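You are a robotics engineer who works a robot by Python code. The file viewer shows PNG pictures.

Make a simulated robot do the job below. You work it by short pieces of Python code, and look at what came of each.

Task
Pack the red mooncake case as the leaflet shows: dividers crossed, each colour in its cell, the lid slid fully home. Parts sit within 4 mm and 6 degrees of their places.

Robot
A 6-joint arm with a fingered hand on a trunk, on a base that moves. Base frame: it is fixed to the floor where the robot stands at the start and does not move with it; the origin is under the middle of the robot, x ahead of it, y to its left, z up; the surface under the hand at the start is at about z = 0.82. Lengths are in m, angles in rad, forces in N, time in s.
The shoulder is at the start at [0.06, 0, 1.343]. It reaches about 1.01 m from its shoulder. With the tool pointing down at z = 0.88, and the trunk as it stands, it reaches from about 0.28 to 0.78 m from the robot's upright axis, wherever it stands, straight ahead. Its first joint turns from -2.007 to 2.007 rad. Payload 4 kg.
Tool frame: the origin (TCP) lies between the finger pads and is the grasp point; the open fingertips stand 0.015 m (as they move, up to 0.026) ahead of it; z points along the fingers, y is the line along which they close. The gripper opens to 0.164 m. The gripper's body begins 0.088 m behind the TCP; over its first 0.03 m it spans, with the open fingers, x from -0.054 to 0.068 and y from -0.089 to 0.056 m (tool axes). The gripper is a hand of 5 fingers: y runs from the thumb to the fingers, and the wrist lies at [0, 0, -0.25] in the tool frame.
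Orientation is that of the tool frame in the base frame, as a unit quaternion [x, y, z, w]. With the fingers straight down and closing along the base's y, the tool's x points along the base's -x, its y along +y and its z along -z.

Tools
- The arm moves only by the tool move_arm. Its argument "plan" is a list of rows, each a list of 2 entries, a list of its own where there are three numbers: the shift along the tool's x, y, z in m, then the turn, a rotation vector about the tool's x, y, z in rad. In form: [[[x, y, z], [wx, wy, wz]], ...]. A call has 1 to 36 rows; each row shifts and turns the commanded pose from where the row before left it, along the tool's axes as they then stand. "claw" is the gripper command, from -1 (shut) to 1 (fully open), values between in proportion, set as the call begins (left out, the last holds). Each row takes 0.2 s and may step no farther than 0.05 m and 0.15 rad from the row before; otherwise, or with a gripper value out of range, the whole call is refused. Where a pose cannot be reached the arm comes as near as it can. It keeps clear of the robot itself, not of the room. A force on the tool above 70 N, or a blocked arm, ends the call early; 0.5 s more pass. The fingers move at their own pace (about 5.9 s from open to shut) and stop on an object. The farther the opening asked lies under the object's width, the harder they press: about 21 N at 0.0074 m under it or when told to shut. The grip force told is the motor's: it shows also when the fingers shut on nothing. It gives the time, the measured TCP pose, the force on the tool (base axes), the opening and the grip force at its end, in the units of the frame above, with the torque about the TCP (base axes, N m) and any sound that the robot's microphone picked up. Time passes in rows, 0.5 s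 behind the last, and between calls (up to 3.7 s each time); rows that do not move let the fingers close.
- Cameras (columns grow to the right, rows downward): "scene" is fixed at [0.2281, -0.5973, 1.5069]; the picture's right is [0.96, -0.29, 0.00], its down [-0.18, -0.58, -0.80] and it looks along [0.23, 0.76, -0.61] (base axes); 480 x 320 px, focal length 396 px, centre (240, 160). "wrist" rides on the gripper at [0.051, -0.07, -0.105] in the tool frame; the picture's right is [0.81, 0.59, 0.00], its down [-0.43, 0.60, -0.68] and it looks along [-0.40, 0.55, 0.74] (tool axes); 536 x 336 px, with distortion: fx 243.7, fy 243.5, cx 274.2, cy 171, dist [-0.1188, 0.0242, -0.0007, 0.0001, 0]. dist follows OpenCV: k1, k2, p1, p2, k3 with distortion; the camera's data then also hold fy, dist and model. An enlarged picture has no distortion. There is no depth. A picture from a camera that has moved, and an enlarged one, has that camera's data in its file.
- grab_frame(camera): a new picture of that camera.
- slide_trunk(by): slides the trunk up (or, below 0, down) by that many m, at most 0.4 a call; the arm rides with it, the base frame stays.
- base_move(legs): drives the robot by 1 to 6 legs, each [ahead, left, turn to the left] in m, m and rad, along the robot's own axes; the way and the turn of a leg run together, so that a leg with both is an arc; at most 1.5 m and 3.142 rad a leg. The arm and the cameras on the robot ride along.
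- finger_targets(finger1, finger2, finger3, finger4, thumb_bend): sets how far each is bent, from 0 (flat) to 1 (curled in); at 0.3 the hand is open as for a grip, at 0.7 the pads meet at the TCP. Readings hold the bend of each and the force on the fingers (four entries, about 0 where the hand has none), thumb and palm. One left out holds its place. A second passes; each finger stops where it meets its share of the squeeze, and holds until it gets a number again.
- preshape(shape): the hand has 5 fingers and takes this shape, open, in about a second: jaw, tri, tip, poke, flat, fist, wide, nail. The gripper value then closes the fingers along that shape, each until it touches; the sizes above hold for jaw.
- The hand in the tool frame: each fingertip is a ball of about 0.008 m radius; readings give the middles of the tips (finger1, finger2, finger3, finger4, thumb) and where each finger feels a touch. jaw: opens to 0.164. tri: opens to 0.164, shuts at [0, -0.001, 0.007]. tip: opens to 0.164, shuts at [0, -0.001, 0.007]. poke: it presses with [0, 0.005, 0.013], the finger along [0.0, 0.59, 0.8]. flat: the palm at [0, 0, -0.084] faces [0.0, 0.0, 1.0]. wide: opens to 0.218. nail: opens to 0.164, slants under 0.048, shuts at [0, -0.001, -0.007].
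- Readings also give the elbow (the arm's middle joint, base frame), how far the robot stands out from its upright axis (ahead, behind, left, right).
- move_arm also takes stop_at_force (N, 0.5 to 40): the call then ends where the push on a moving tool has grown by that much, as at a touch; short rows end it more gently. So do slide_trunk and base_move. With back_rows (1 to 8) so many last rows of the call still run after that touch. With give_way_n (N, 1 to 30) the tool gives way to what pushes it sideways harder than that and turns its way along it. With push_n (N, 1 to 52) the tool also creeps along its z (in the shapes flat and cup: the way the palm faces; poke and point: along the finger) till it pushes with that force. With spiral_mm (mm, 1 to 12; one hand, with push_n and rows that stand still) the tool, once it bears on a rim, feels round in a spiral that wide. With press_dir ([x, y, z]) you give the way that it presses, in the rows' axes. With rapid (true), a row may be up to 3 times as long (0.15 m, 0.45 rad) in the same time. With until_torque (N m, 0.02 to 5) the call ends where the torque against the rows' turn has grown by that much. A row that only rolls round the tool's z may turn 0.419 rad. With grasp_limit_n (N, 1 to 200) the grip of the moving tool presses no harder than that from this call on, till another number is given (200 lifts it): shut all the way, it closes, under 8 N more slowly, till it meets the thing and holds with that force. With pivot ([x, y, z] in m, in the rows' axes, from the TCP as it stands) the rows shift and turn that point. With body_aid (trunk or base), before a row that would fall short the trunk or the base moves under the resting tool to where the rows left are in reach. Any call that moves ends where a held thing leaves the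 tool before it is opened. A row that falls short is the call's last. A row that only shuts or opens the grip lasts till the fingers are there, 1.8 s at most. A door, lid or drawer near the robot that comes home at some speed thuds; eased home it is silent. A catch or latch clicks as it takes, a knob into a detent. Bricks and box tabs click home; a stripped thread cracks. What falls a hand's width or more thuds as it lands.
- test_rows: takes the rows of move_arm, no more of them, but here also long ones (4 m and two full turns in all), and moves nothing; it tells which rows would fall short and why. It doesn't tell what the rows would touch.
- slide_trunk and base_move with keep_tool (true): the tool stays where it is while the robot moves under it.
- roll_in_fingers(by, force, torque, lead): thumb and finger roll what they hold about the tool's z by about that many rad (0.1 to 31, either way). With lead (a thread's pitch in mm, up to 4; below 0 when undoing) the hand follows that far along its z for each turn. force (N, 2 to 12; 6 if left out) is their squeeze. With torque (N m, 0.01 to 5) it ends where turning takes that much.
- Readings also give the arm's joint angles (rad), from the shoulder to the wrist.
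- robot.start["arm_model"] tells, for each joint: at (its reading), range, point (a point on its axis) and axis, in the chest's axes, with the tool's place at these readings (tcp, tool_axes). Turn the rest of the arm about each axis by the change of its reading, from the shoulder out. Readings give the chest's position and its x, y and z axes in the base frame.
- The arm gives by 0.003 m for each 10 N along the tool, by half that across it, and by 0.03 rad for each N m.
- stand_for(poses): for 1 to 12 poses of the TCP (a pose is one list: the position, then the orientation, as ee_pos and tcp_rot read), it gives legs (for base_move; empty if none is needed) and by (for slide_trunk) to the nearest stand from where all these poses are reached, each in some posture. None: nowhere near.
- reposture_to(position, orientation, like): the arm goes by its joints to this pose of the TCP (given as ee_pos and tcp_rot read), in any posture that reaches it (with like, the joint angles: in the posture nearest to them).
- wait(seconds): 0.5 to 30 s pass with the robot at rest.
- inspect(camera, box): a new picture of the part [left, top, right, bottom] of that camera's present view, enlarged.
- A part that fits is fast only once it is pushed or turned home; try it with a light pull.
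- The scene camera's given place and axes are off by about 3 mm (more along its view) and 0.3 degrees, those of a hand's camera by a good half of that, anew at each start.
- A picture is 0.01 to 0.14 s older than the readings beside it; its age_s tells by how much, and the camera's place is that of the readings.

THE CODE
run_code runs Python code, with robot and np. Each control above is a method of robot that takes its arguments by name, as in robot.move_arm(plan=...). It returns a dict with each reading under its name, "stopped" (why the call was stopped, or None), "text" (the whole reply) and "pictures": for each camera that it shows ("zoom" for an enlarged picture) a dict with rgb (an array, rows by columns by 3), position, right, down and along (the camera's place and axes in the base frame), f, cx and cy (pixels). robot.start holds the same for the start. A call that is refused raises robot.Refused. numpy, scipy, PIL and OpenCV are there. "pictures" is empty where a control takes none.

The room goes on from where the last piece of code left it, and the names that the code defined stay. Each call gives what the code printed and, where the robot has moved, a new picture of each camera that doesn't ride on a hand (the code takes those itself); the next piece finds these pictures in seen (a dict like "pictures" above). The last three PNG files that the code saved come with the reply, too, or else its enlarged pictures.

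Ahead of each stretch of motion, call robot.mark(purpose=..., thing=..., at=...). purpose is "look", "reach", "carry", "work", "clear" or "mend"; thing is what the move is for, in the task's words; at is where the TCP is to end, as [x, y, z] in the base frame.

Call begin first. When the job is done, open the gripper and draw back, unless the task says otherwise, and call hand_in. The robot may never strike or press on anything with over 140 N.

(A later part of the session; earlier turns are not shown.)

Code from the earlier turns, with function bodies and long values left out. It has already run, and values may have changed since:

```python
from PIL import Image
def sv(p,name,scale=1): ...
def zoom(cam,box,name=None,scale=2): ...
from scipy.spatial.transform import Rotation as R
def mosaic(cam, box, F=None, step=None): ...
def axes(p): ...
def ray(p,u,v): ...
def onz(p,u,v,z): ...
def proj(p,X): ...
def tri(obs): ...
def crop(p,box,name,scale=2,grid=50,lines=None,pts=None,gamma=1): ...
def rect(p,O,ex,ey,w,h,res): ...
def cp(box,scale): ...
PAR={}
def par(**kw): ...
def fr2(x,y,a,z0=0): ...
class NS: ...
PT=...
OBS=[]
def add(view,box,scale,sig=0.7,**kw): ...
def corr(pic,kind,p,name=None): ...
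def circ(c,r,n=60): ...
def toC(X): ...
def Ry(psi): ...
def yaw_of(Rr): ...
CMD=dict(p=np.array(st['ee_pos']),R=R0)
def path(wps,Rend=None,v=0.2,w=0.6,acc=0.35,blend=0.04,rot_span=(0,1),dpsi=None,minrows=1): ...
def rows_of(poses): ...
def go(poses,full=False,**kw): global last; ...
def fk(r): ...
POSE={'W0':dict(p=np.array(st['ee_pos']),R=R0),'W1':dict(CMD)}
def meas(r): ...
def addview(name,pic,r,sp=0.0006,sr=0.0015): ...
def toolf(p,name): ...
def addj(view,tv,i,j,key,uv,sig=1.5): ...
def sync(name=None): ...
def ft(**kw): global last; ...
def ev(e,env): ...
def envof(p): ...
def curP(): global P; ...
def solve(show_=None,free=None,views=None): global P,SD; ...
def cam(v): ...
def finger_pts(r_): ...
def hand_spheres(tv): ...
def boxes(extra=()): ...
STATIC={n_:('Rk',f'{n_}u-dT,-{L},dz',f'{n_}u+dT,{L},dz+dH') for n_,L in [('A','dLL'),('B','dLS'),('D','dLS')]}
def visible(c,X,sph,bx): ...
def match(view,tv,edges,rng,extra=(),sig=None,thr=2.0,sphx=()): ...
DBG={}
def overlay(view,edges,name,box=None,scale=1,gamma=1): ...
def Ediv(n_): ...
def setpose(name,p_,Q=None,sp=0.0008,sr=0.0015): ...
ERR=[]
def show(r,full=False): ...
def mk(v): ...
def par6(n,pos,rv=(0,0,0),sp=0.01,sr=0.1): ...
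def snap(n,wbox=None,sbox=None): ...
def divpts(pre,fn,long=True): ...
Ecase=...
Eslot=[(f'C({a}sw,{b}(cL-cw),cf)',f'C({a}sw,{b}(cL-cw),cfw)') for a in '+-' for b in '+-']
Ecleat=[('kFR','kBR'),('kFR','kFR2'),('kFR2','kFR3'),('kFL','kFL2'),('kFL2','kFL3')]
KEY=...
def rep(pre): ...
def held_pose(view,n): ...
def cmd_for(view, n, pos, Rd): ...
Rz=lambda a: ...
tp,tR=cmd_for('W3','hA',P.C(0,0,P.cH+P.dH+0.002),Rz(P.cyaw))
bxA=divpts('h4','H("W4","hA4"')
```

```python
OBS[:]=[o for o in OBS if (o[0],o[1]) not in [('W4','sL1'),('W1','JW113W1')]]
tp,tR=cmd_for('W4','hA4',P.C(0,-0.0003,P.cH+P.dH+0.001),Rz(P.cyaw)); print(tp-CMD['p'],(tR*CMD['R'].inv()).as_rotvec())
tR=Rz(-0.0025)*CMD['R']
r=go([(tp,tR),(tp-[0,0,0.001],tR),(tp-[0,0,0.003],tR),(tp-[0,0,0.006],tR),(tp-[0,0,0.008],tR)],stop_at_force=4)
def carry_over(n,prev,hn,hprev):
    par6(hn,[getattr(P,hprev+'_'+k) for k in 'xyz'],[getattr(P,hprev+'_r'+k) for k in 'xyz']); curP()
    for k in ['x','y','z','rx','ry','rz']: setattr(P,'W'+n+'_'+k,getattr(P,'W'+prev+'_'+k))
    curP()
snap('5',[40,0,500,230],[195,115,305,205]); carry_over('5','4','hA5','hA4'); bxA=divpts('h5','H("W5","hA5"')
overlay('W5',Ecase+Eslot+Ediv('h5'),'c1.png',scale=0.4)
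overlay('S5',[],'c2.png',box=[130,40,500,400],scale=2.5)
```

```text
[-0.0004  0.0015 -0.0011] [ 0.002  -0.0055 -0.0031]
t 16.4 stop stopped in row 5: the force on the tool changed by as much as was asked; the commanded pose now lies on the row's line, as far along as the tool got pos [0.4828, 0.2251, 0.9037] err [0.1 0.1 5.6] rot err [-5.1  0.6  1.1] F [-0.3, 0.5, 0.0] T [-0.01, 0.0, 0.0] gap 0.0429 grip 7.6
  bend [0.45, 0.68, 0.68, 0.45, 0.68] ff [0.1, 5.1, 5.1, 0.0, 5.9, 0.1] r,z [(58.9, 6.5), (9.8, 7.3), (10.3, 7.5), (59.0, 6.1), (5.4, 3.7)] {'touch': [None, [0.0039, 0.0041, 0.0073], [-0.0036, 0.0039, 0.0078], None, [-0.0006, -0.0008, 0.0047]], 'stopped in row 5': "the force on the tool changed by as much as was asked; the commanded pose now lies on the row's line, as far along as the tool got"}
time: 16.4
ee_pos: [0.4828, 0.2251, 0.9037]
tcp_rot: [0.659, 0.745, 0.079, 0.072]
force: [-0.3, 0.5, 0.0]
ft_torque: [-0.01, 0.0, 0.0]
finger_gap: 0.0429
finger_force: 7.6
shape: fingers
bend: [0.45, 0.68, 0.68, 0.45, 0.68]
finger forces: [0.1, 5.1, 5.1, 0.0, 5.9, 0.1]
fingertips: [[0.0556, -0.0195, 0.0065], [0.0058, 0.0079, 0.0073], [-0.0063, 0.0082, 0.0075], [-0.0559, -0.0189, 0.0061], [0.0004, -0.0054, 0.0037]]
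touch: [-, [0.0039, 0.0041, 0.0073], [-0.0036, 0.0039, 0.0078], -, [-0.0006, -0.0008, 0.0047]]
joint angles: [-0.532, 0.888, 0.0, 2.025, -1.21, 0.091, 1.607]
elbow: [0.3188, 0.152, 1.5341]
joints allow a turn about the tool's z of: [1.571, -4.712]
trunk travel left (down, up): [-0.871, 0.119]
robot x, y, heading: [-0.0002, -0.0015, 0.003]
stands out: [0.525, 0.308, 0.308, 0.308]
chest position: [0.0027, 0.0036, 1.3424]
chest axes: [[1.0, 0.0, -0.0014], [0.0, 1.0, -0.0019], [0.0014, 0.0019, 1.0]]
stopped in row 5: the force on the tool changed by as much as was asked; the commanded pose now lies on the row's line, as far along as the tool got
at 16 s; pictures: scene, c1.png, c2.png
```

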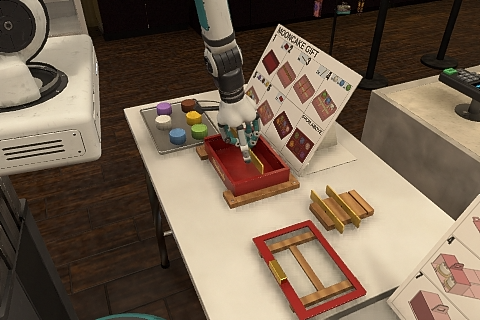

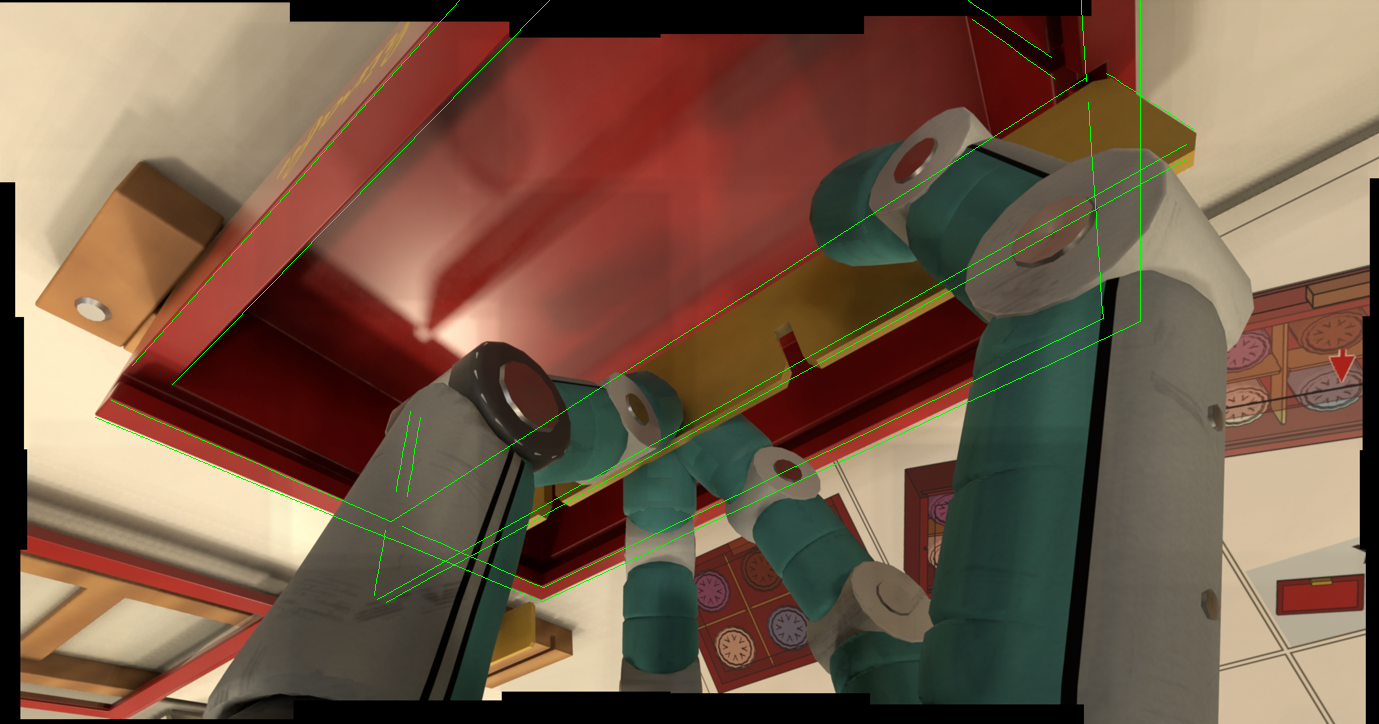

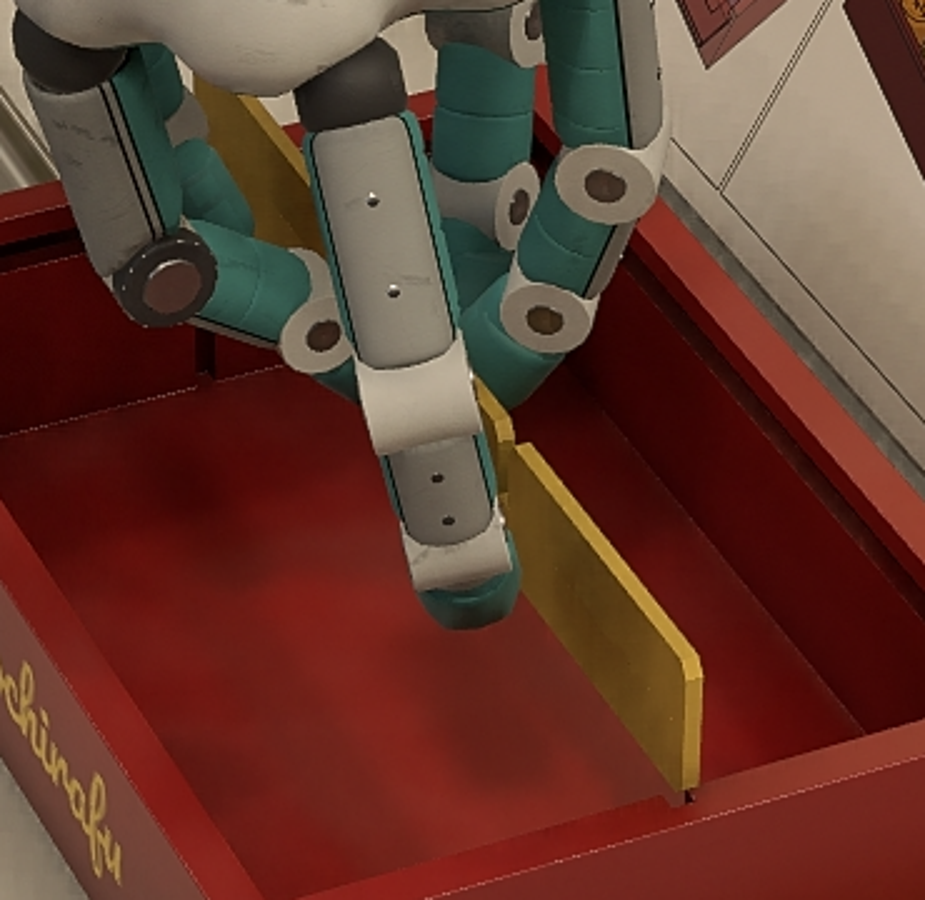

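```python
add('W5',[0,0],0.4,sig=5,oFR=(95,414),oBR=(541,601),kFR2=(120,183),kFR=(35,303),h5Leb=(1108,74),h5Let=(1196,134),h5NLlt=(817,360),h5NLrt=(783,381))
add('S5',[130,40],2.5,sig=1,h5Rb=(677,790),h5Reb=(683,790),h5Rt=(682,660),h5Ret=(687,681),h5Ret2=(704,678))
solve(False,free=['W5_','hA5_'],views=['W5','S5'])
match('W5','W5',Ecase+Eslot+Ecleat+Ediv('h5'),6,[bxA]); match('S5','W5',Ecase+Ecleat+Ediv('h5')+[('h5Reb2','h5Ret2')],3,[bxA])
solve(['W5_','hA5_'],free=['W5_','hA5_'],views=['W5','S5']); rep('h5')
def around(view,X,half,name,scale,edges=(),gamma=0.7):
    q=proj(cam(view),X); DBG.pop(view,None); overlay(view,list(edges),name,box=[q[0]-half,q[1]-half,q[0]+half,q[1]+half],scale=scale,gamma=gamma); return [int(q[0]-half),int(q[1]-half)]
def hcat(names,out):
    ims=[Image.open(n_) for n_ in names]; im=Image.new('RGB',(sum(i.width for i in ims),max(i.height for i in ims))); x=0
    for i in ims: im.paste(i,(x,0)); x+=i.width
    im.save(out)
Etop=lambda b:[(f'C(-sw,{b}(cL-cw),cH)',f'C(-sw,{b}(cL-cw+sd),cH)'),(f'C(sw,{b}(cL-cw),cH)',f'C(sw,{b}(cL-cw+sd),cH)'),(f'C(sw,{b}(cL-cw+sd),cH)',f'C(-sw,{b}(cL-cw+sd),cH)')]
around('S5',P.C(0,-.104,.057),25,'/tmp/a.bmp',10); around('S',P.C(0,-.104,.057),25,'/tmp/b.bmp',10,Etop('-')); around('S',P.C(0,.104,.057),25,'/tmp/c.bmp',10,Etop('+')); hcat(['/tmp/a.bmp','/tmp/b.bmp','/tmp/c.bmp'],'c1.png')
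around('W5',P.C(0,.104,.055),150,'/tmp/a.bmp',2.2,Etop('+')); around('W4',P.C(0,.104,.055),150,'/tmp/b.bmp',2.2,Etop('+')); hcat(['/tmp/a.bmp','/tmp/b.bmp'],'c2.png')
```

```text
W5_x=0.3(0.1) W5_y=0.1(0.3) W5_z=0.5(0.2) W5_rx=1.8(1.1) W5_ry=-1.9(1.2) W5_rz=0.5(0.7) hA5_x=-0.6(0.2) hA5_y=1.8(0.2) hA5_z=-0.9(0.3) hA5_rx=224.9(4.2) hA5_ry=-1.1(2.5) hA5_rz=0.7(1.3)
rms 1.12 0.57 62 [] []
{'Lb': [1.1, 103.4, 55.3], 'Rb': [1.4, -103.2, 55.8], 'Lt': [1.4, 103.5, 83.1], 'Rt': [1.7, -103.1, 83.6]}
at 16 s; pictures: c1.png, c2.png
```

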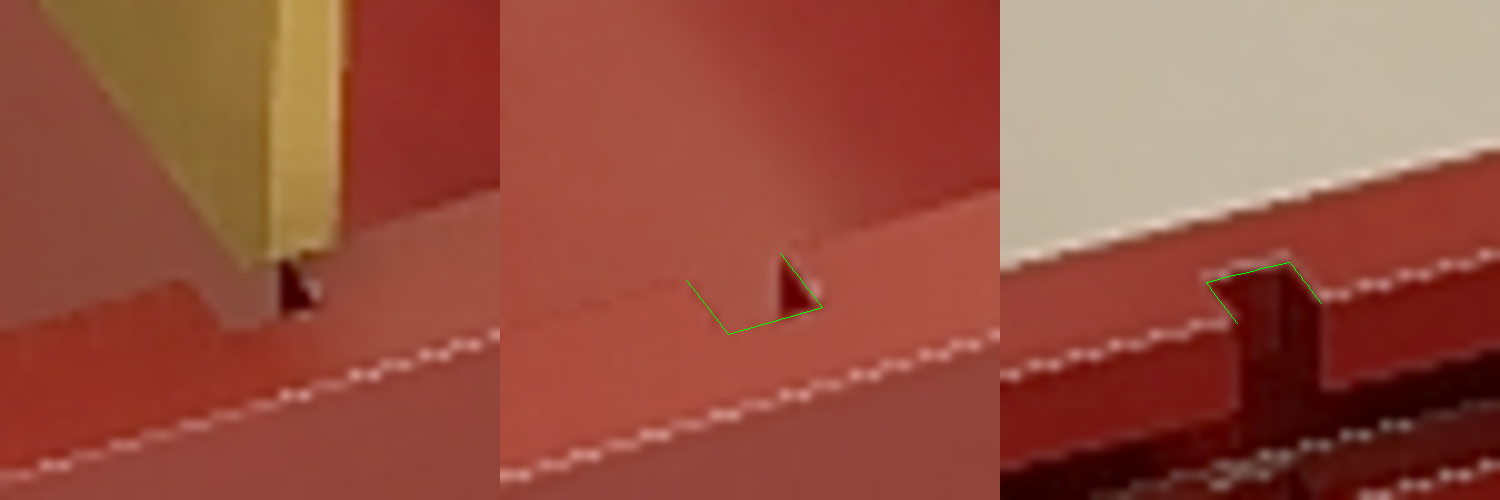

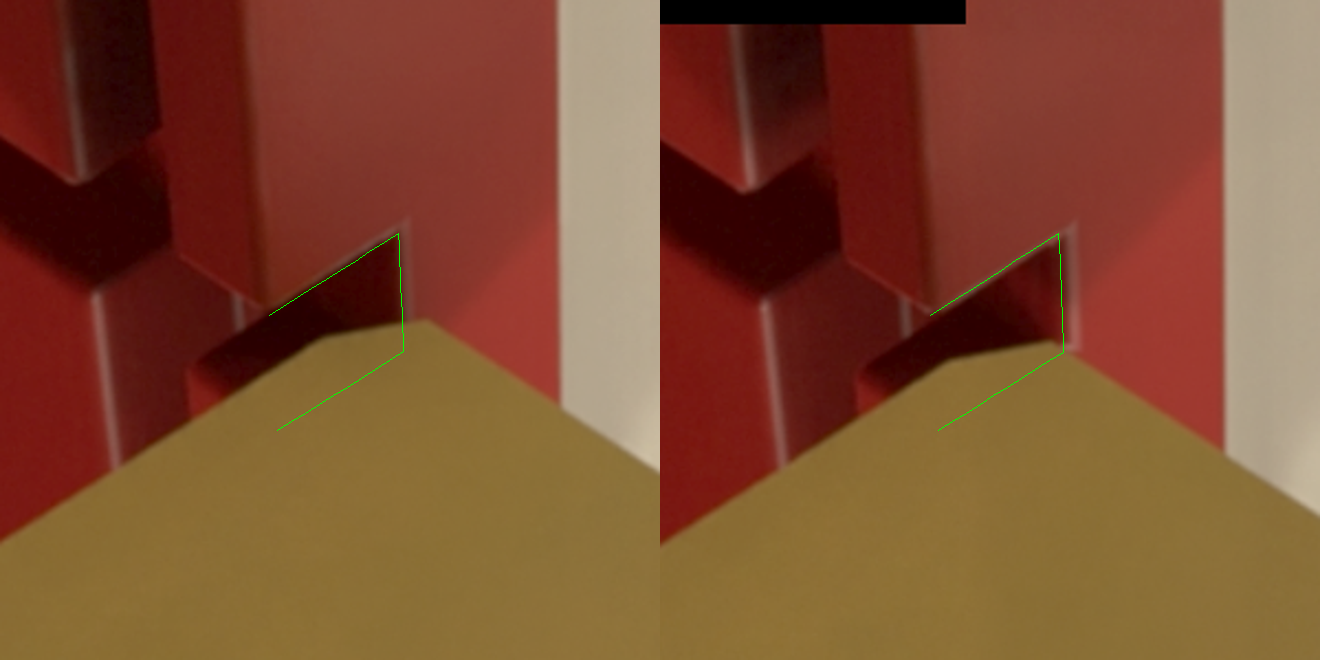

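```python
cu=lambda:np.array([np.cos(P.cyaw),np.sin(P.cyaw),0]); cv=lambda:np.array([-np.sin(P.cyaw),np.cos(P.cyaw),0]); Z=np.array([0,0,1.])
p0=CMD['p'].copy(); tp=p0-0.0014*cu(); tR=CMD['R']
r=go([(p0-0.0007*cu()+0.0004*Z,tR),(tp+0.0004*Z,tR),(tp,tR),(tp-0.001*Z,tR),(tp-0.003*Z,tR),(tp-0.005*Z,tR),(tp-0.007*Z,tR)],stop_at_force=3)
snap('6',[40,0,500,230],[195,115,305,205]); carry_over('6','5','hA6','hA5'); bxA=divpts('h6','H("W6","hA6"')
overlay('W6',Ecase+Eslot+Ediv('h6'),'c1.png',scale=0.4)
overlay('S6',[],'c2.png',box=[130,40,500,400],scale=2.5)
```

```text
t 18.1 stop stopped in row 6: the force on the tool changed by as much as was asked; the commanded pose now lies on the row's line, as far along as the tool got pos [0.4816, 0.2259, 0.905] err [0.2 1.  8.3] rot err [-3.8  2.1  1.3] F [0.4, -0.1, -0.7] T [-0.04, -0.04, -0.02] gap 0.0429 grip 8.0
  bend [0.45, 0.68, 0.68, 0.45, 0.68] ff [0.0, 5.1, 5.0, 0.0, 5.7, 0.1] r,z [(58.9, 6.5), (9.8, 7.3), (10.3, 7.5), (59.0, 6.1), (5.4, 3.7)] {'touch': [None, [0.0042, 0.005, 0.0068], [-0.0037, 0.0043, 0.0076], None, [0.0001, -0.0009, 0.0054]], 'stopped in row 6': "the force on the tool changed by as much as was asked; the commanded pose now lies on the row's line, as far along as the tool got"}
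time: 18.1
ee_pos: [0.4816, 0.2259, 0.905]
tcp_rot: [0.659, 0.745, 0.079, 0.071]
force: [0.4, -0.1, -0.7]
ft_torque: [-0.04, -0.04, -0.02]
finger_gap: 0.0429
finger_force: 8.0
shape: fingers
bend: [0.45, 0.68, 0.68, 0.45, 0.68]
finger forces: [0.0, 5.1, 5.0, 0.0, 5.7, 0.1]
fingertips: [[0.0556, -0.0195, 0.0065], [0.0058, 0.0079, 0.0073], [-0.0063, 0.0082, 0.0075], [-0.0559, -0.0189, 0.0061], [0.0004, -0.0054, 0.0037]]
touch: [-, [0.0042, 0.005, 0.0068], [-0.0037, 0.0043, 0.0076], -, [0.0001, -0.0009, 0.0054]]
joint angles: [-0.534, 0.888, 0.0, 2.028, -1.236, 0.089, 1.635]
elbow: [0.317, 0.1511, 1.5326]
joints allow a turn about the tool's z of: [1.396, -4.887]
trunk travel left (down, up): [-0.871, 0.119]
robot x, y, heading: [-0.0002, -0.0015, 0.003]
stands out: [0.524, 0.308, 0.309, 0.308]
chest position: [0.0028, 0.0036, 1.3424]
chest axes: [[1.0, 0.0, -0.0015], [0.0, 1.0, -0.0019], [0.0015, 0.0019, 1.0]]
stopped in row 6: the force on the tool changed by as much as was asked; the commanded pose now lies on the row's line, as far along as the tool got
at 18 s; pictures: scene, c1.png, c2.png
```

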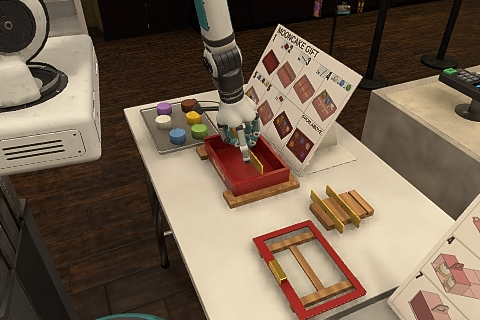

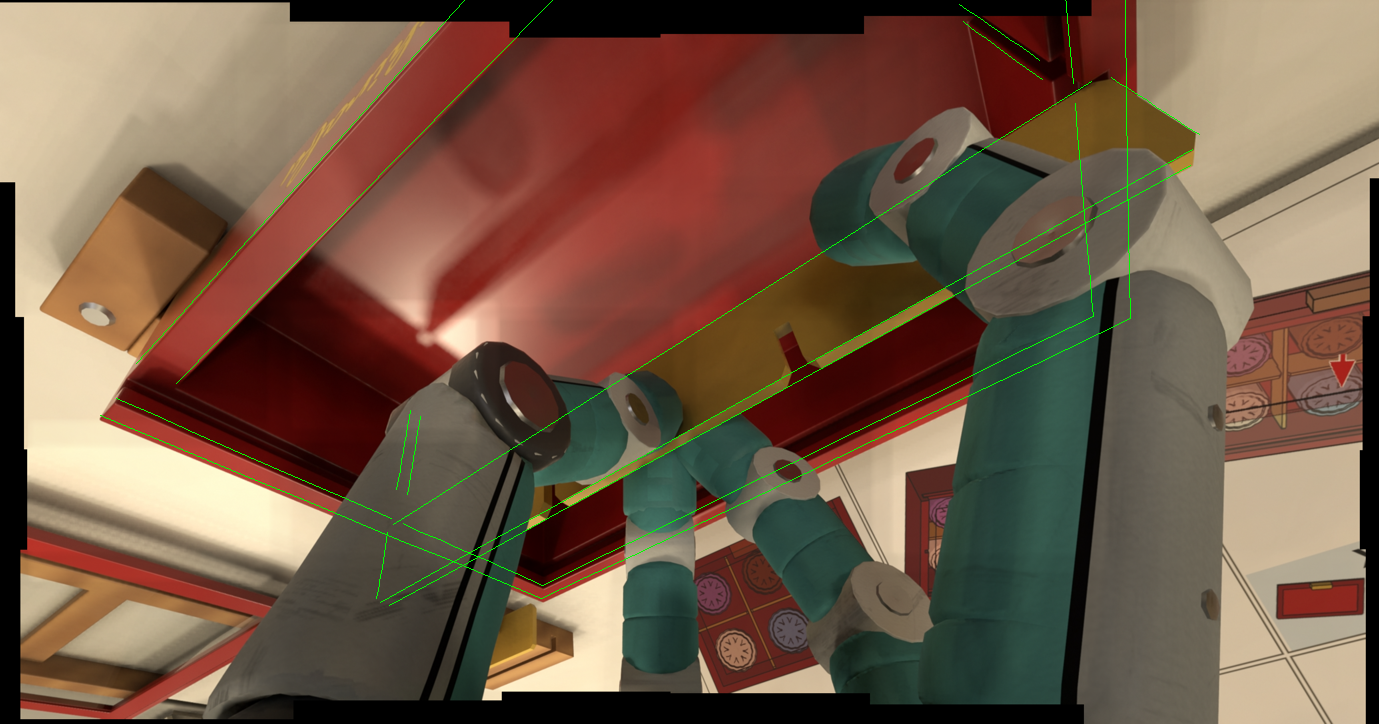

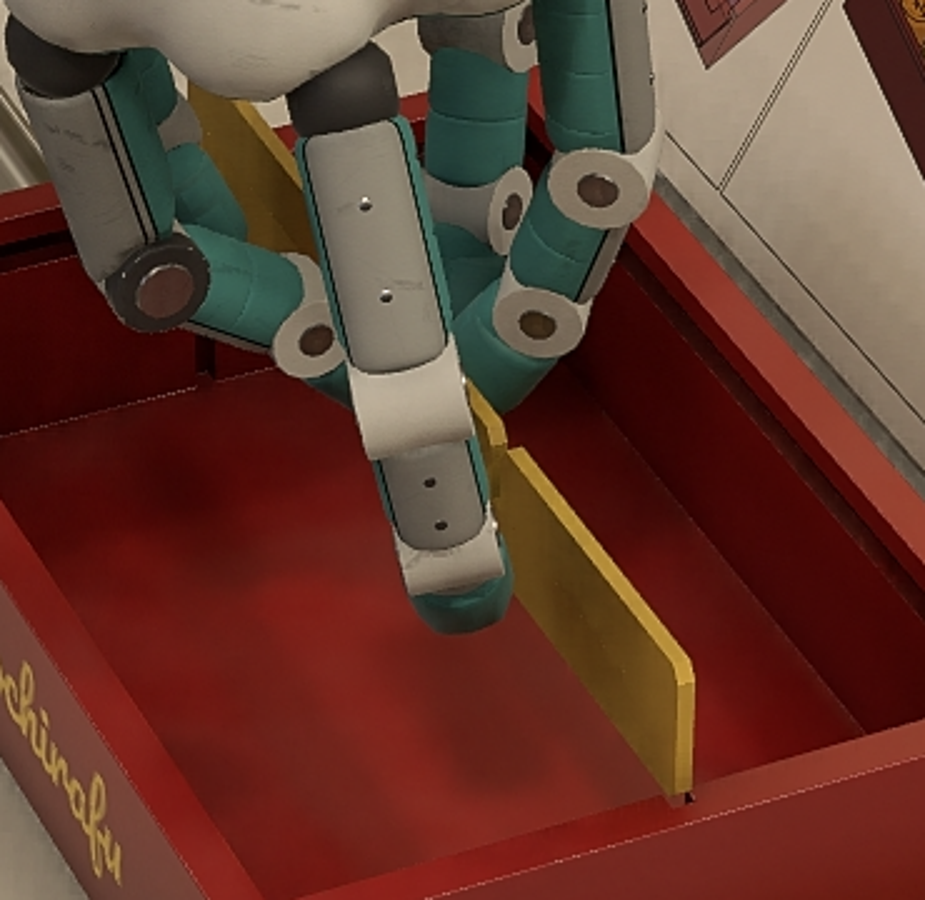

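```python
add('W6',[0,0],0.4,sig=5,oFR=(100,417),oBR=(542,603),kFR2=(124,187),kFR=(39,308),h6Leb=(1108,75),h6Let=(1196,134))
add('S6',[130,40],2.5,sig=1,h6Rb=(669,794),h6Reb=(675,794),h6Rt=(673,664),h6Ret=(678,685),h6Ret2=(695,681))
def fitheld(n,hn,pre,bx,Ex=None):
    Ex=Ecase+Eslot+Ecleat if Ex is None else Ex
    W,S_='W'+n,'S'+n
    solve(False,free=[W+'_',hn+'_'],views=[W,S_])
    for rg in (8,4):
        match(W,W,Ex+Ediv(pre),rg,[bx]); match(S_,W,Ediv(pre)+[(pre+'Reb2',pre+'Ret2')],max(2,rg//2),[bx])
        solve([W+'_',hn+'_'] if rg==4 else False,free=[W+'_',hn+'_'],views=[W,S_])
    rep(pre)
fitheld('6','hA6','h6',bxA)
around('S6',P.C(0,-.104,.057),25,'/tmp/a.bmp',13,Etop('-')); around('W6',P.C(0,.104,.055),150,'/tmp/b.bmp',2.2,Etop('+')); hcat(['/tmp/a.bmp','/tmp/b.bmp'],'c2.png')
```

```text
W6_x=0.7(0.1) W6_y=-0.2(0.2) W6_z=-1.5(0.1) W6_rx=-0.2(0.9) W6_ry=-0.2(0.8) W6_rz=0.0(0.5) hA6_x=-1.4(0.5) hA6_y=1.0(0.4) hA6_z=-1.9(0.7) hA6_rx=210.5(5.3) hA6_ry=1.5(2.3) hA6_rz=-1.0(2.5)
rms 1.22 0.47 44 [] []
{'Lb': [-0.6, 103.1, 55.6], 'Rb': [0.0, -103.4, 55.7], 'Lt': [-0.7, 103.2, 83.5], 'Rt': [-0.1, -103.4, 83.5]}
at 18 s; pictures: c2.png
```

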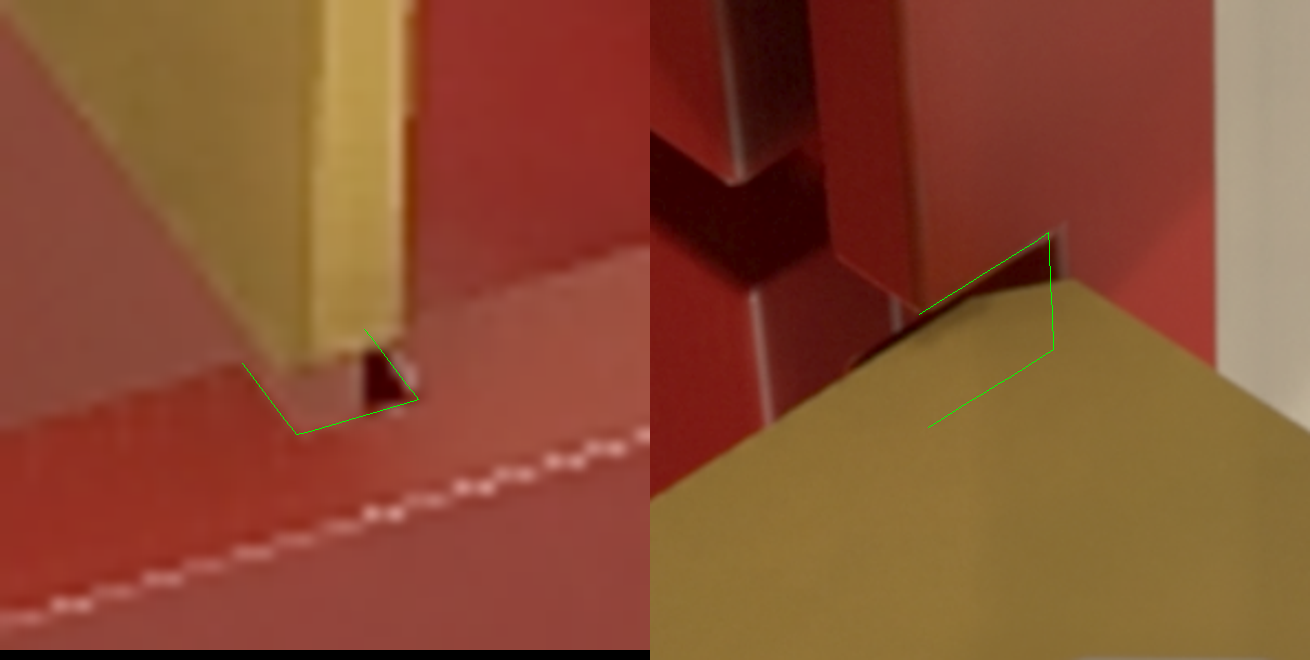

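```python
p0=CMD['p'].copy(); tR=Rz(-0.0035)*CMD['R']
r=go([(p0+0.0002*cu(),tR)])
snap('7',[40,0,500,230],[195,115,305,205]); carry_over('7','6','hA7','hA6'); bxA=divpts('h7','H("W7","hA7"')
def fitheld(n,hn,pre,bx,Ex=None,first=True):
    Ex=Ecase+Eslot+Ecleat if Ex is None else Ex
    W,S_='W'+n,'S'+n
    if first: solve(False,free=[W+'_',hn+'_'],views=[W,S_])
    for rg in (9,4):
        match(W,W,Ex+Ediv(pre),rg,[bx]); match(S_,W,Ediv(pre)+[(pre+'Reb2',pre+'Ret2')],max(2,rg//2),[bx])
        solve([W+'_',hn+'_'] if rg==4 else False,free=[W+'_',hn+'_'],views=[W,S_])
    rep(pre)
fitheld('7','hA7','h7',bxA,first=False)
around('S7',P.C(0,-.104,.057),25,'/tmp/a.bmp',13,Etop('-')); around('W7',P.C(0,.104,.055),150,'/tmp/b.bmp',2.2,Etop('+')); hcat(['/tmp/a.bmp','/tmp/b.bmp'],'c2.png')
```

```text
t 18.7 stop None pos [0.4818, 0.2249, 0.9042] err [ 0.  -1.  -0.8] rot err [-3.9  2.   6.2] F [0.1, 0.1, -0.3] T [-0.02, 0.02, 0.01] gap 0.0429 grip 8.1
  bend [0.45, 0.68, 0.68, 0.45, 0.68] ff [0.0, 5.0, 5.1, 0.1, 5.9, 0.0] r,z [(58.9, 6.5), (9.8, 7.3), (10.3, 7.5), (59.0, 6.1), (5.4, 3.7)] {'touch': [None, [0.0041, 0.0056, 0.0067], [-0.0041, 0.0051, 0.007], None, [0.0004, -0.0014, 0.0048]]}
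W7_x=0.9(0.1) W7_y=-0.5(0.2) W7_z=-1.2(0.1) W7_rx=-0.6(0.9) W7_ry=-0.4(0.8) W7_rz=0.6(0.5) hA7_x=-0.5(0.5) hA7_y=1.8(0.4) hA7_z=-0.8(0.7) hA7_rx=236.6(5.7) hA7_ry=-1.7(2.6) hA7_rz=3.9(2.7)
rms  0.46 44 [] []
{'Lb': [0.6, 103.6, 54.7], 'Rb': [0.4, -103.0, 55.4], 'Lt': [1.2, 103.7, 82.5], 'Rt': [1.0, -102.9, 83.3]}
at 19 s; pictures: scene, c2.png
```

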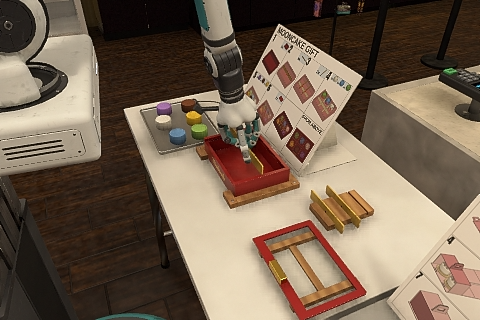

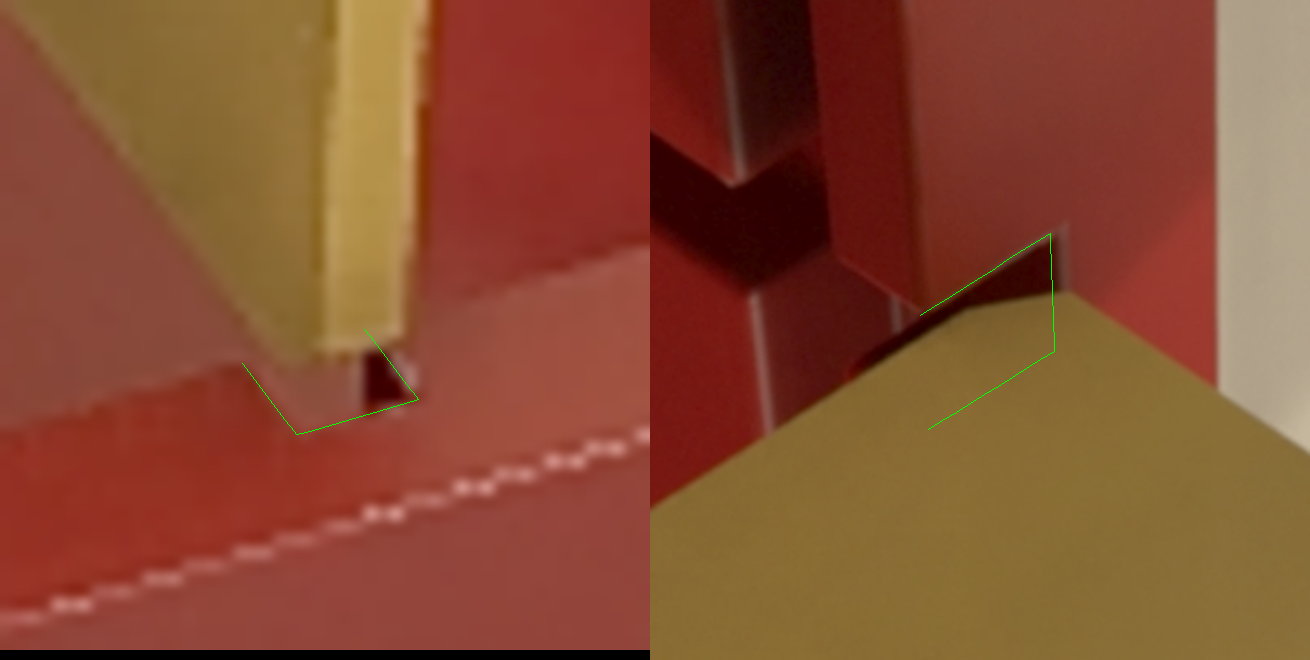

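```python
def Enotch(pre): return [(pre+'N'+a+b+'m',pre+'N'+a+b+'b') for a in 'LR' for b in 'lr']+[(pre+'Lb',pre+'Leb')]
for n_ in '567':
    bx=divpts('h'+n_,f'H("W{n_}","hA5"')
solve(False,free=['W5_','W6_','W7_','hA5_'],views=['W5','W6','W7','S5','S6','S7'])
for n_ in '567':
    bx=divpts('h'+n_,f'H("W{n_}","hA5"')
    match('W'+n_,'W'+n_,Ecase+Eslot+Ecleat+Ediv('h'+n_)+Enotch('h'+n_)+Etop('+'),5,[bx])
OBS[:]=[o for o in OBS if not (o[0] in ('S5','S6','W5','W6'))]
solve(KEY+['W5_','W6_','W7_','hA5_','dNw'])
for n_ in '4567': rep('h'+n_)
overlay('W7',Ediv('h7')+Enotch('h7')+Eslot+Etop('+'),'c1.png',box=[1800,0,3100,1100],scale=0.9,gamma=.7)
```

```text
sx=-4.6(1.4) sy=0.1(1.5) sz=0.7(2.3) wx=-0.9(0.3) wy=0.5(1.3) wz=2.4(1.4) wrx=-3.6(0.8) wry=-0.7(1.3) wrz=0.5(1.1) zt=821.8(1.9) cx=483.5(0.6) cy=225.0(0.5) cyaw=121.4(1.6) cD=76.5(0.2) cL=110.9(0.2) cH=55.2(0.2) cw=8.8(0.0) cf=5.8(0.3) cfw=43.0(0.3) sw=2.2(0.0) sd=4.1(0.1) dT=1.5(0.0) dH=27.9(0.1) dLL=105.4(0.2) dLS=66.9(0.2) dNw=1.7(0.0) W5_x=0.2(0.5) W5_y=0.4(0.5) W5_z=0.8(0.4) W5_rx=1.4(1.0) W5_ry=-0.4(1.0) W5_rz=0.1(0.7) hA5_x=-0.2(0.3) hA5_y=2.3(0.3) hA5_z=-0.1(1.9) hA5_rx=224.8(3.6) hA5_ry=-1.6(1.9) hA5_rz=2.6(1.8) W6_x=0.2(0.5) W6_y=-0.1(0.5) W6_z=-1.4(0.4) W6_rx=-0.4(1.0) W6_ry=-0.4(0.9) W6_rz=0.1(0.7) W7_x=0.5(0.5) W7_y=-0.4(0.5) W7_z=-1.1(0.4) W7_rx=-1.0(1.0) W7_ry=-0.4(0.9) W7_rz=0.4(0.7)
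rms 0.78 0.5 420 [] []
{'Lb': [-0.2, 101.5, 57.1], 'Rb': [0.5, -105.1, 57.3], 'Lt': [-0.0, 101.5, 84.9], 'Rt': [0.6, -105.1, 85.2]}
{'Lb': [1.6, 103.7, 55.1], 'Rb': [1.4, -102.9, 55.7], 'Lt': [1.9, 103.8, 82.9], 'Rt': [1.7, -102.8, 83.6]}
{'Lb': [0.4, 104.0, 54.3], 'Rb': [0.2, -102.6, 54.9], 'Lt': [0.7, 104.1, 82.2], 'Rt': [0.5, -102.5, 82.8]}
{'Lb': [0.8, 103.7, 54.5], 'Rb': [0.8, -102.9, 55.3], 'Lt': [1.1, 103.8, 82.4], 'Rt': [1.1, -102.8, 83.2]}
at 19 s; pictures: c1.png
```

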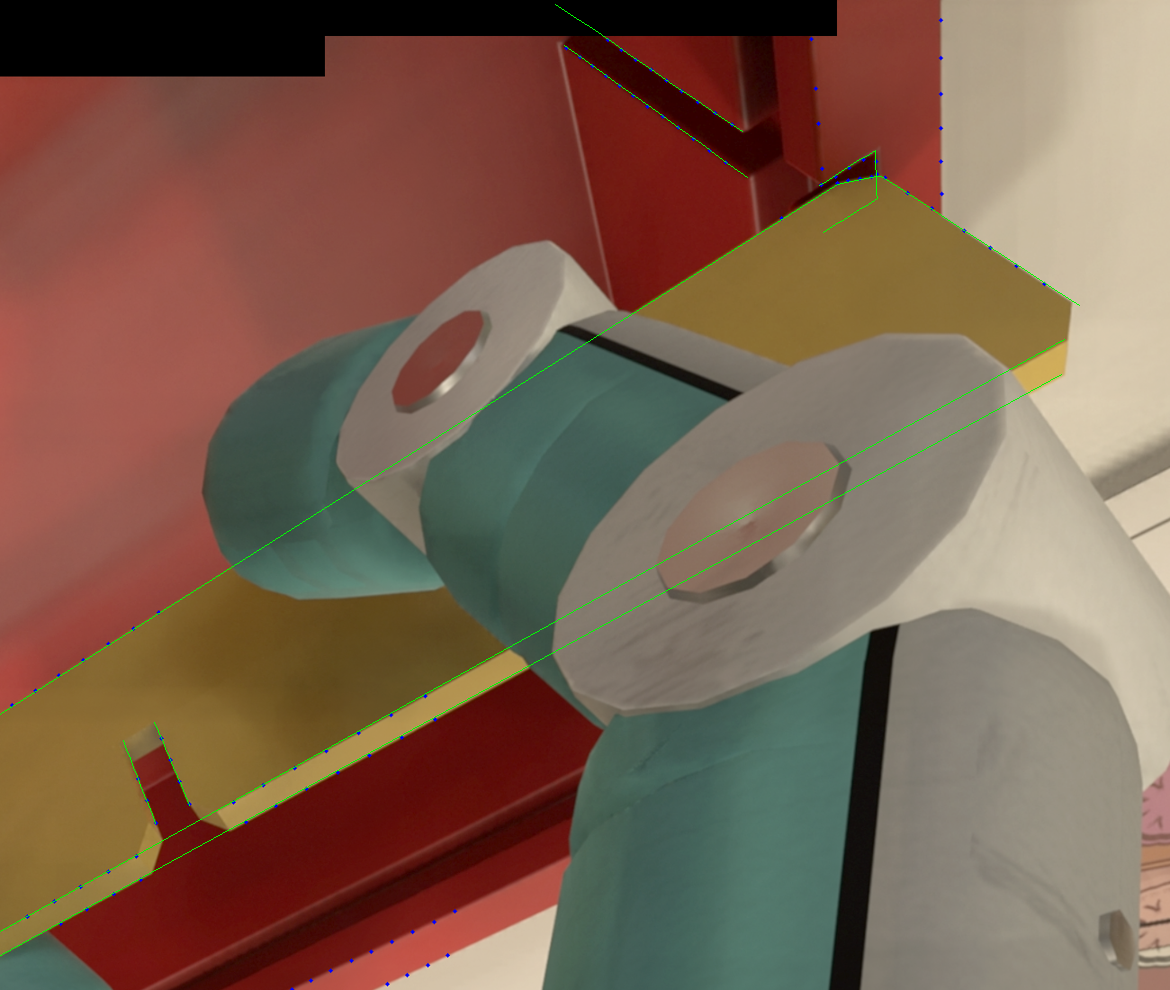

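```python
p0=CMD['p'].copy(); tp=p0-0.0008*cu()-0.0003*cv(); tR=CMD['R']
def go(poses,full=False,**kw):
    global last
    assert len(poses)<=36,len(poses)
    r=robot.move_arm(plan=rows_of(poses),**kw); last=r; prev=[(CMD['p'],CMD['R'])]+list(poses)
    CMD['p'],CMD['R']=poses[-1]
    if r['stopped']:
        m_=meas(r)[0]; best=None
        for (a,Ra),(b,Rb) in zip(prev[:-1],prev[1:]):
            t=np.clip((m_-a)@(b-a)/max((b-a)@(b-a),1e-12),0,1); q=a+t*(b-a); d=np.linalg.norm(q-m_)
            if best is None or d<=best[0]+3e-4: best=(min(d,best[0]) if best else d,q,Rb)
        CMD['p'],CMD['R']=best[1],best[2]
    show({k:v for k,v in r.items() if not k.startswith('stopped in')},full)
    return r
r=go([(tp+0.0003*Z,tR),(tp+0.0003*Z,tR)]+[(tp-d*Z,tR) for d in (0.0005,0.0015,0.003,0.0045,0.006,0.008)],stop_at_force=4)
z=zoom('wrist',[380,0,470,56],'a.png',1); z=zoom('scene',[225,135,305,188],'b.png',1)
```

```text
t 20.6 stop None pos [0.4828, 0.2248, 0.8983] err [ 1.8 -0.7  1.3] rot err [-4.1  7.7  4.8] F [0.6, -0.1, -0.5] T [0.03, -0.02, -0.05] gap 0.0429 grip 7.7
  bend [0.45, 0.68, 0.68, 0.45, 0.68] ff [0.1, 5.0, 5.0, 0.1, 5.7, 0.0] r,z [(58.9, 6.5), (9.8, 7.3), (10.3, 7.5), (59.0, 6.1), (5.4, 3.7)] {'touch': [None, [0.0037, 0.0052, 0.0072], [-0.0045, 0.0048, 0.0065], None, [0.0, -0.0011, 0.0041]]}
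at 21 s; pictures: scene, a.png, b.png
```

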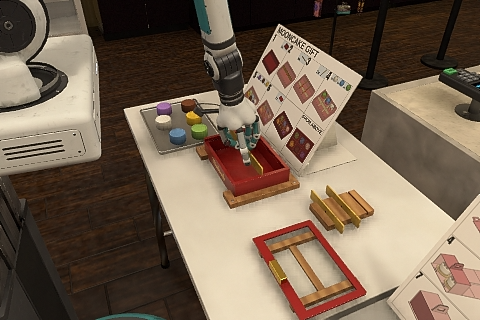

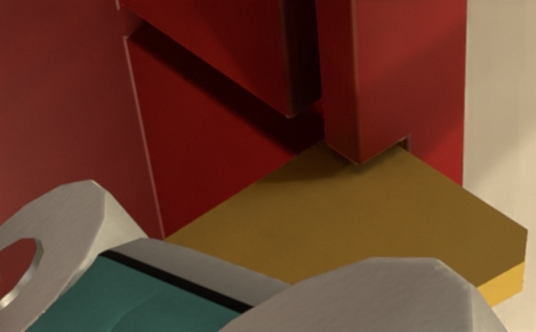

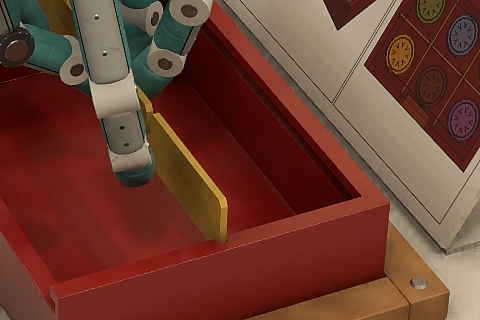

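```python
p0=CMD['p'].copy()
r=go([(p0-d*1e-3*Z,tR) for d in (2,4,7,11,16,21,26,31,35,38,40,41.5,43,44.5)],stop_at_force=5)
print(p0-CMD['p'])
w=robot.grab_frame(camera='wrist')['pictures']['wrist']; sv(w,'w.png',1.6); z=zoom('scene',[205,125,305,195],'b.png',1.6)
```

```text
t 23.7 stop None pos [0.4813, 0.2255, 0.8535] err [ 0.3 -0.   1. ] rot err [-4.2  4.9  7.6] F [-0.2, -0.7, 3.5] T [0.04, 0.03, 0.0] gap 0.043 grip 8.6
  bend [0.45, 0.68, 0.68, 0.45, 0.68] ff [0.0, 5.3, 5.1, 0.0, 6.9, 0.1] r,z [(58.9, 6.5), (9.8, 7.3), (10.3, 7.5), (59.0, 6.1), (5.4, 3.7)] {'touch': [None, [0.0041, 0.0052, 0.0075], [-0.0034, 0.0051, 0.0069], None, [-0.0003, -0.0014, 0.0052]]}
[0.     0.     0.0445]
at 24 s; pictures: scene, w.png, b.png
```

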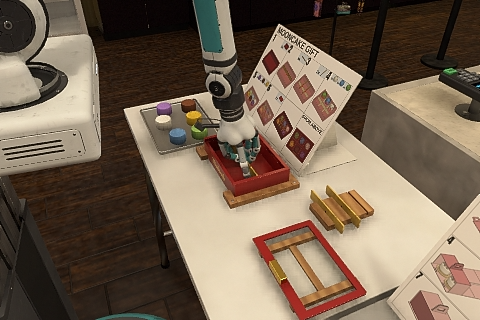

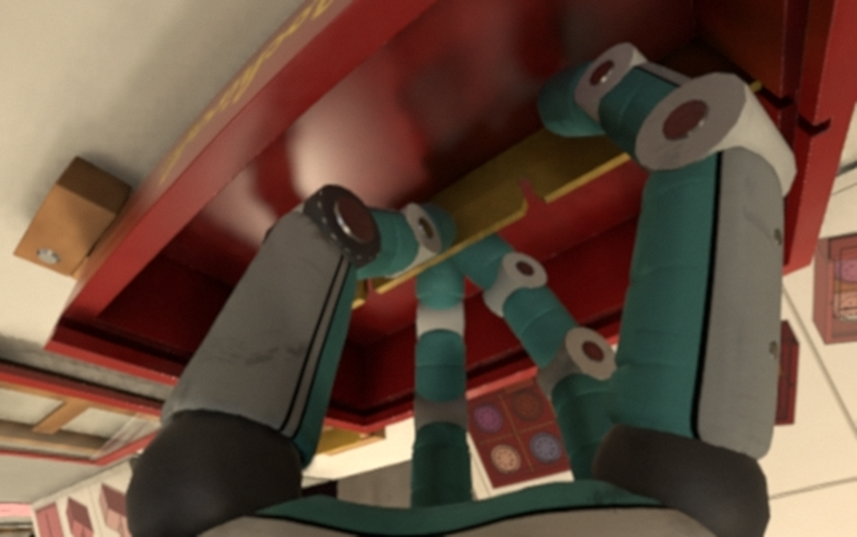

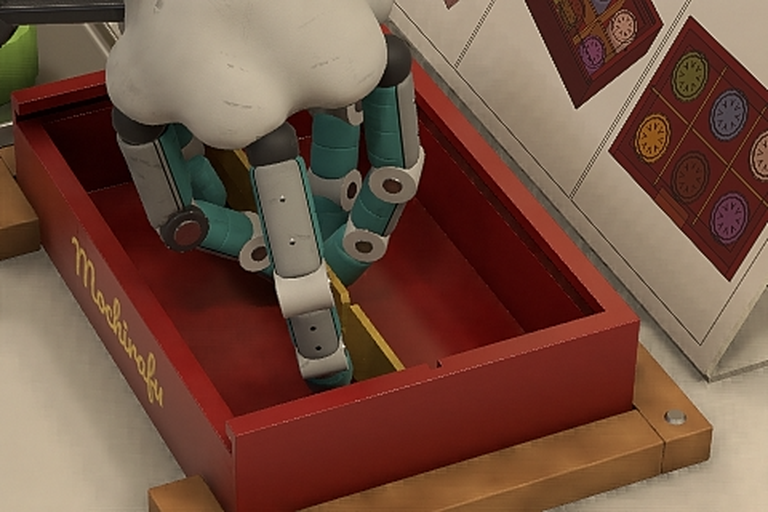

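```python
snap('8',None,[300,165,400,240])
STATIC.clear()
def rackfit(n,names,rngs=(8,3)):
    for n_ in names:
        if 'g'+n_+'_x' not in PAR:
            q=toC(P.Rk(getattr(P,n_+'u')+0.0012,getattr(P,n_+'v'),P.dz+P.dH)); par6('g'+n_,q,(0,0,P.ryaw-P.cyaw),sp=(.003,.003,.0001),sr=(.001,.02,.02))
        STATIC[n_]=divpts('g'+n_,f'G("g{n_}"')
    curP()
    for rg in rngs:
        for n_ in names: match('S'+n,'W'+n,[(f'g{n_}Lt2',f'g{n_}Rt2'),(f'g{n_}Lb',f'g{n_}Rb'),(f'g{n_}Leb',f'g{n_}Let'),(f'g{n_}Reb2',f'g{n_}Ret2')],rg)
        solve(['g'+n_+'_' for n_ in names] if rg==rngs[-1] else False,free=['g'+n_+'_' for n_ in names],views=['S'+n])
rackfit('8','BD')
print([toC(P.Rk(getattr(P,n_+'u'),getattr(P,n_+'v'),P.dz+P.dH)) for n_ in 'BD'])
overlay('S8',Ediv('gB')+Ediv('gD'),'c1.png',box=[30,100,530,450],scale=2)
print(np.mean([e for _,e in ERR if abs(e[2])<.003],0))
```

```text
gB_x=143.7(0.2) gB_y=-249.7(3.0) gB_z=35.6(0.1) gB_rx=0.0(1.0) gB_ry=0.1(20.0) gB_rz=-0.8(4.0) gD_x=98.6(0.2) gD_y=-249.7(3.0) gD_z=35.6(0.1) gD_rx=0.0(1.0) gD_ry=0.1(20.0) gD_rz=-1.0(3.8)
rms  0.01 4 [] []
[array([ 0.1437, -0.2497,  0.0356]), array([ 0.0987, -0.2497,  0.0356])]
[ 0.0002 -0.0002  0.0004]
at 24 s; pictures: c1.png
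```

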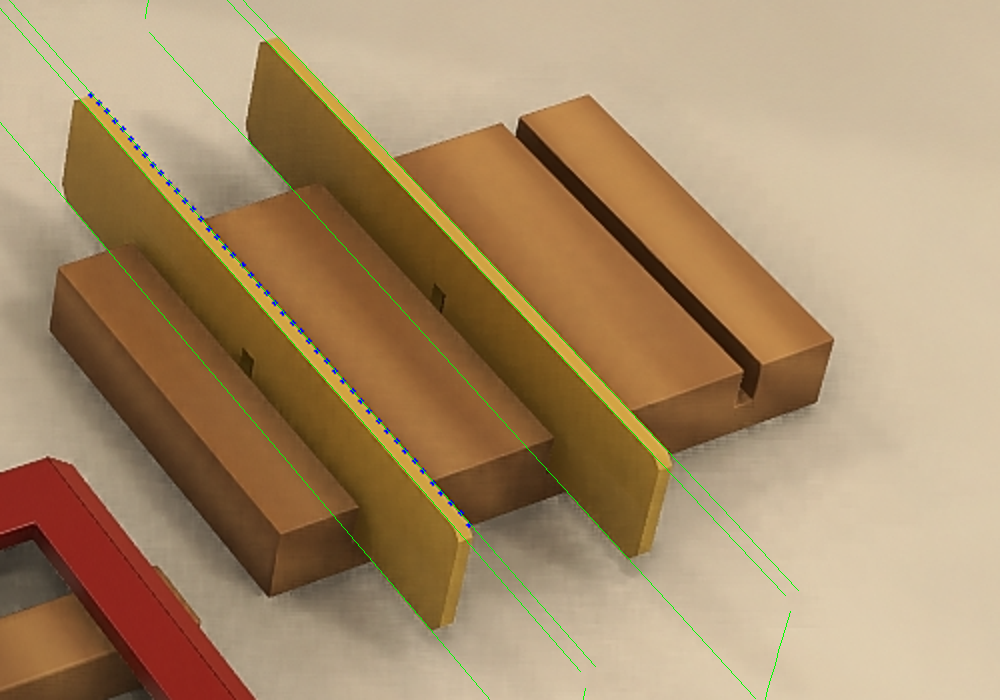

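```python
def rackfit(n,names,rngs=(8,3)):
    for n_ in names: STATIC[n_]=divpts('g'+n_,f'G("g{n_}"',False)
    curP()
    for rg in rngs:
        for n_ in names: match('S'+n,'W'+n,[(f'g{n_}Lt2',f'g{n_}Rt2'),(f'g{n_}Lb',f'g{n_}Rb'),(f'g{n_}Leb',f'g{n_}Let'),(f'g{n_}Reb2',f'g{n_}Ret2')],rg)
        solve(['g'+n_+'_' for n_ in names] if rg==rngs[-1] else False,free=['g'+n_+'_' for n_ in names],views=['S'+n])
rackfit('8','BD')
print('lid corner in S2',proj(cam('S2'),ev('lBL',envof(P)))*1.5)
p0=CMD['p'].copy()
robot.mark(purpose='clear',thing='long divider',at=(p0+0.06*Z).tolist())
ft(finger2=0.64,finger3=0.64,thumb_bend=0.64,finger4=0.32)
gB=P.G('gB',-0.0012,-0.025,0.0003)
robot.mark(purpose='reach',thing='short divider',at=gB.tolist())
ps=path([p0+0.07*Z,gB+0.065*Z,gB+0.022*Z],Ry(P.cyaw+P.gB_rz-np.pi/2),v=0.16,acc=0.25,blend=[0.025,0.025],rot_span=(0.1,0.8))
print(len(ps),toC(np.array([q for q,_ in ps]))[::2])
r=go(ps)
snap('9',[100,0,470,200],None)
overlay('W9',Ediv('gB')+Ediv('gD'),'c1.png',scale=0.4)
```

```text
gB_x=143.7(0.2) gB_y=-249.7(0.2) gB_z=35.6(0.1) gB_rx=-0.0(1.0) gB_ry=1.4(8.8) gB_rz=-1.2(1.9) gD_x=98.6(0.2) gD_y=-249.6(0.2) gD_z=35.6(0.1) gD_rx=-0.0(1.0) gD_ry=1.3(8.4) gD_rz=-1.9(1.8)
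rms  0.13 16 [] []
lid corner in S2 [ 80.4965 492.4964]
t 24.9 stop None pos [0.4819, 0.2244, 0.8533] err [ 0.9 -1.1  0.8] rot err [-3.9  4.9  4.8] F [-0.02, 0.06, 0.45] T [0.0, 0.0, -0.01] gap 0.0413 grip 0.1
  bend [0.45, 0.64, 0.64, 0.36, 0.64] ff [0.0, 0.0, 0.0, 0.0, 0.1, 0.0] r,z [(58.9, 6.5), (19.6, 7.3), (20.0, 6.7), (78.1, 7.3), (19.9, 6.4)] {}
16 [[-0.0024  0.0009  0.0356]
 [-0.0024  0.0009  0.0751]
 [ 0.0195 -0.0409  0.1007]
 [ 0.0491 -0.0972  0.1008]
 [ 0.0787 -0.1534  0.1008]
 [ 0.1083 -0.2097  0.1009]
 [ 0.1376 -0.2654  0.0982]
 [ 0.1425 -0.2747  0.0629]]
t 28.8 stop None pos [0.656, -0.0311, 0.8806] err [-2.2 -0.6  0.9] rot err [-0.   0.  -1.4] F [-0.4, 0.4, 0.7] T [-0.01, 0.01, -0.02] gap 0.0413 grip 0.0
  bend [0.45, 0.64, 0.64, 0.32, 0.64] ff [0.1, 0.0, 0.0, 0.1, 0.1, 0.0] r,z [(58.9, 6.5), (19.6, 7.3), (20.0, 6.7), (85.8, 6.8), (20.8, 7.1)] {}
at 29 s; pictures: scene, c1.png
```

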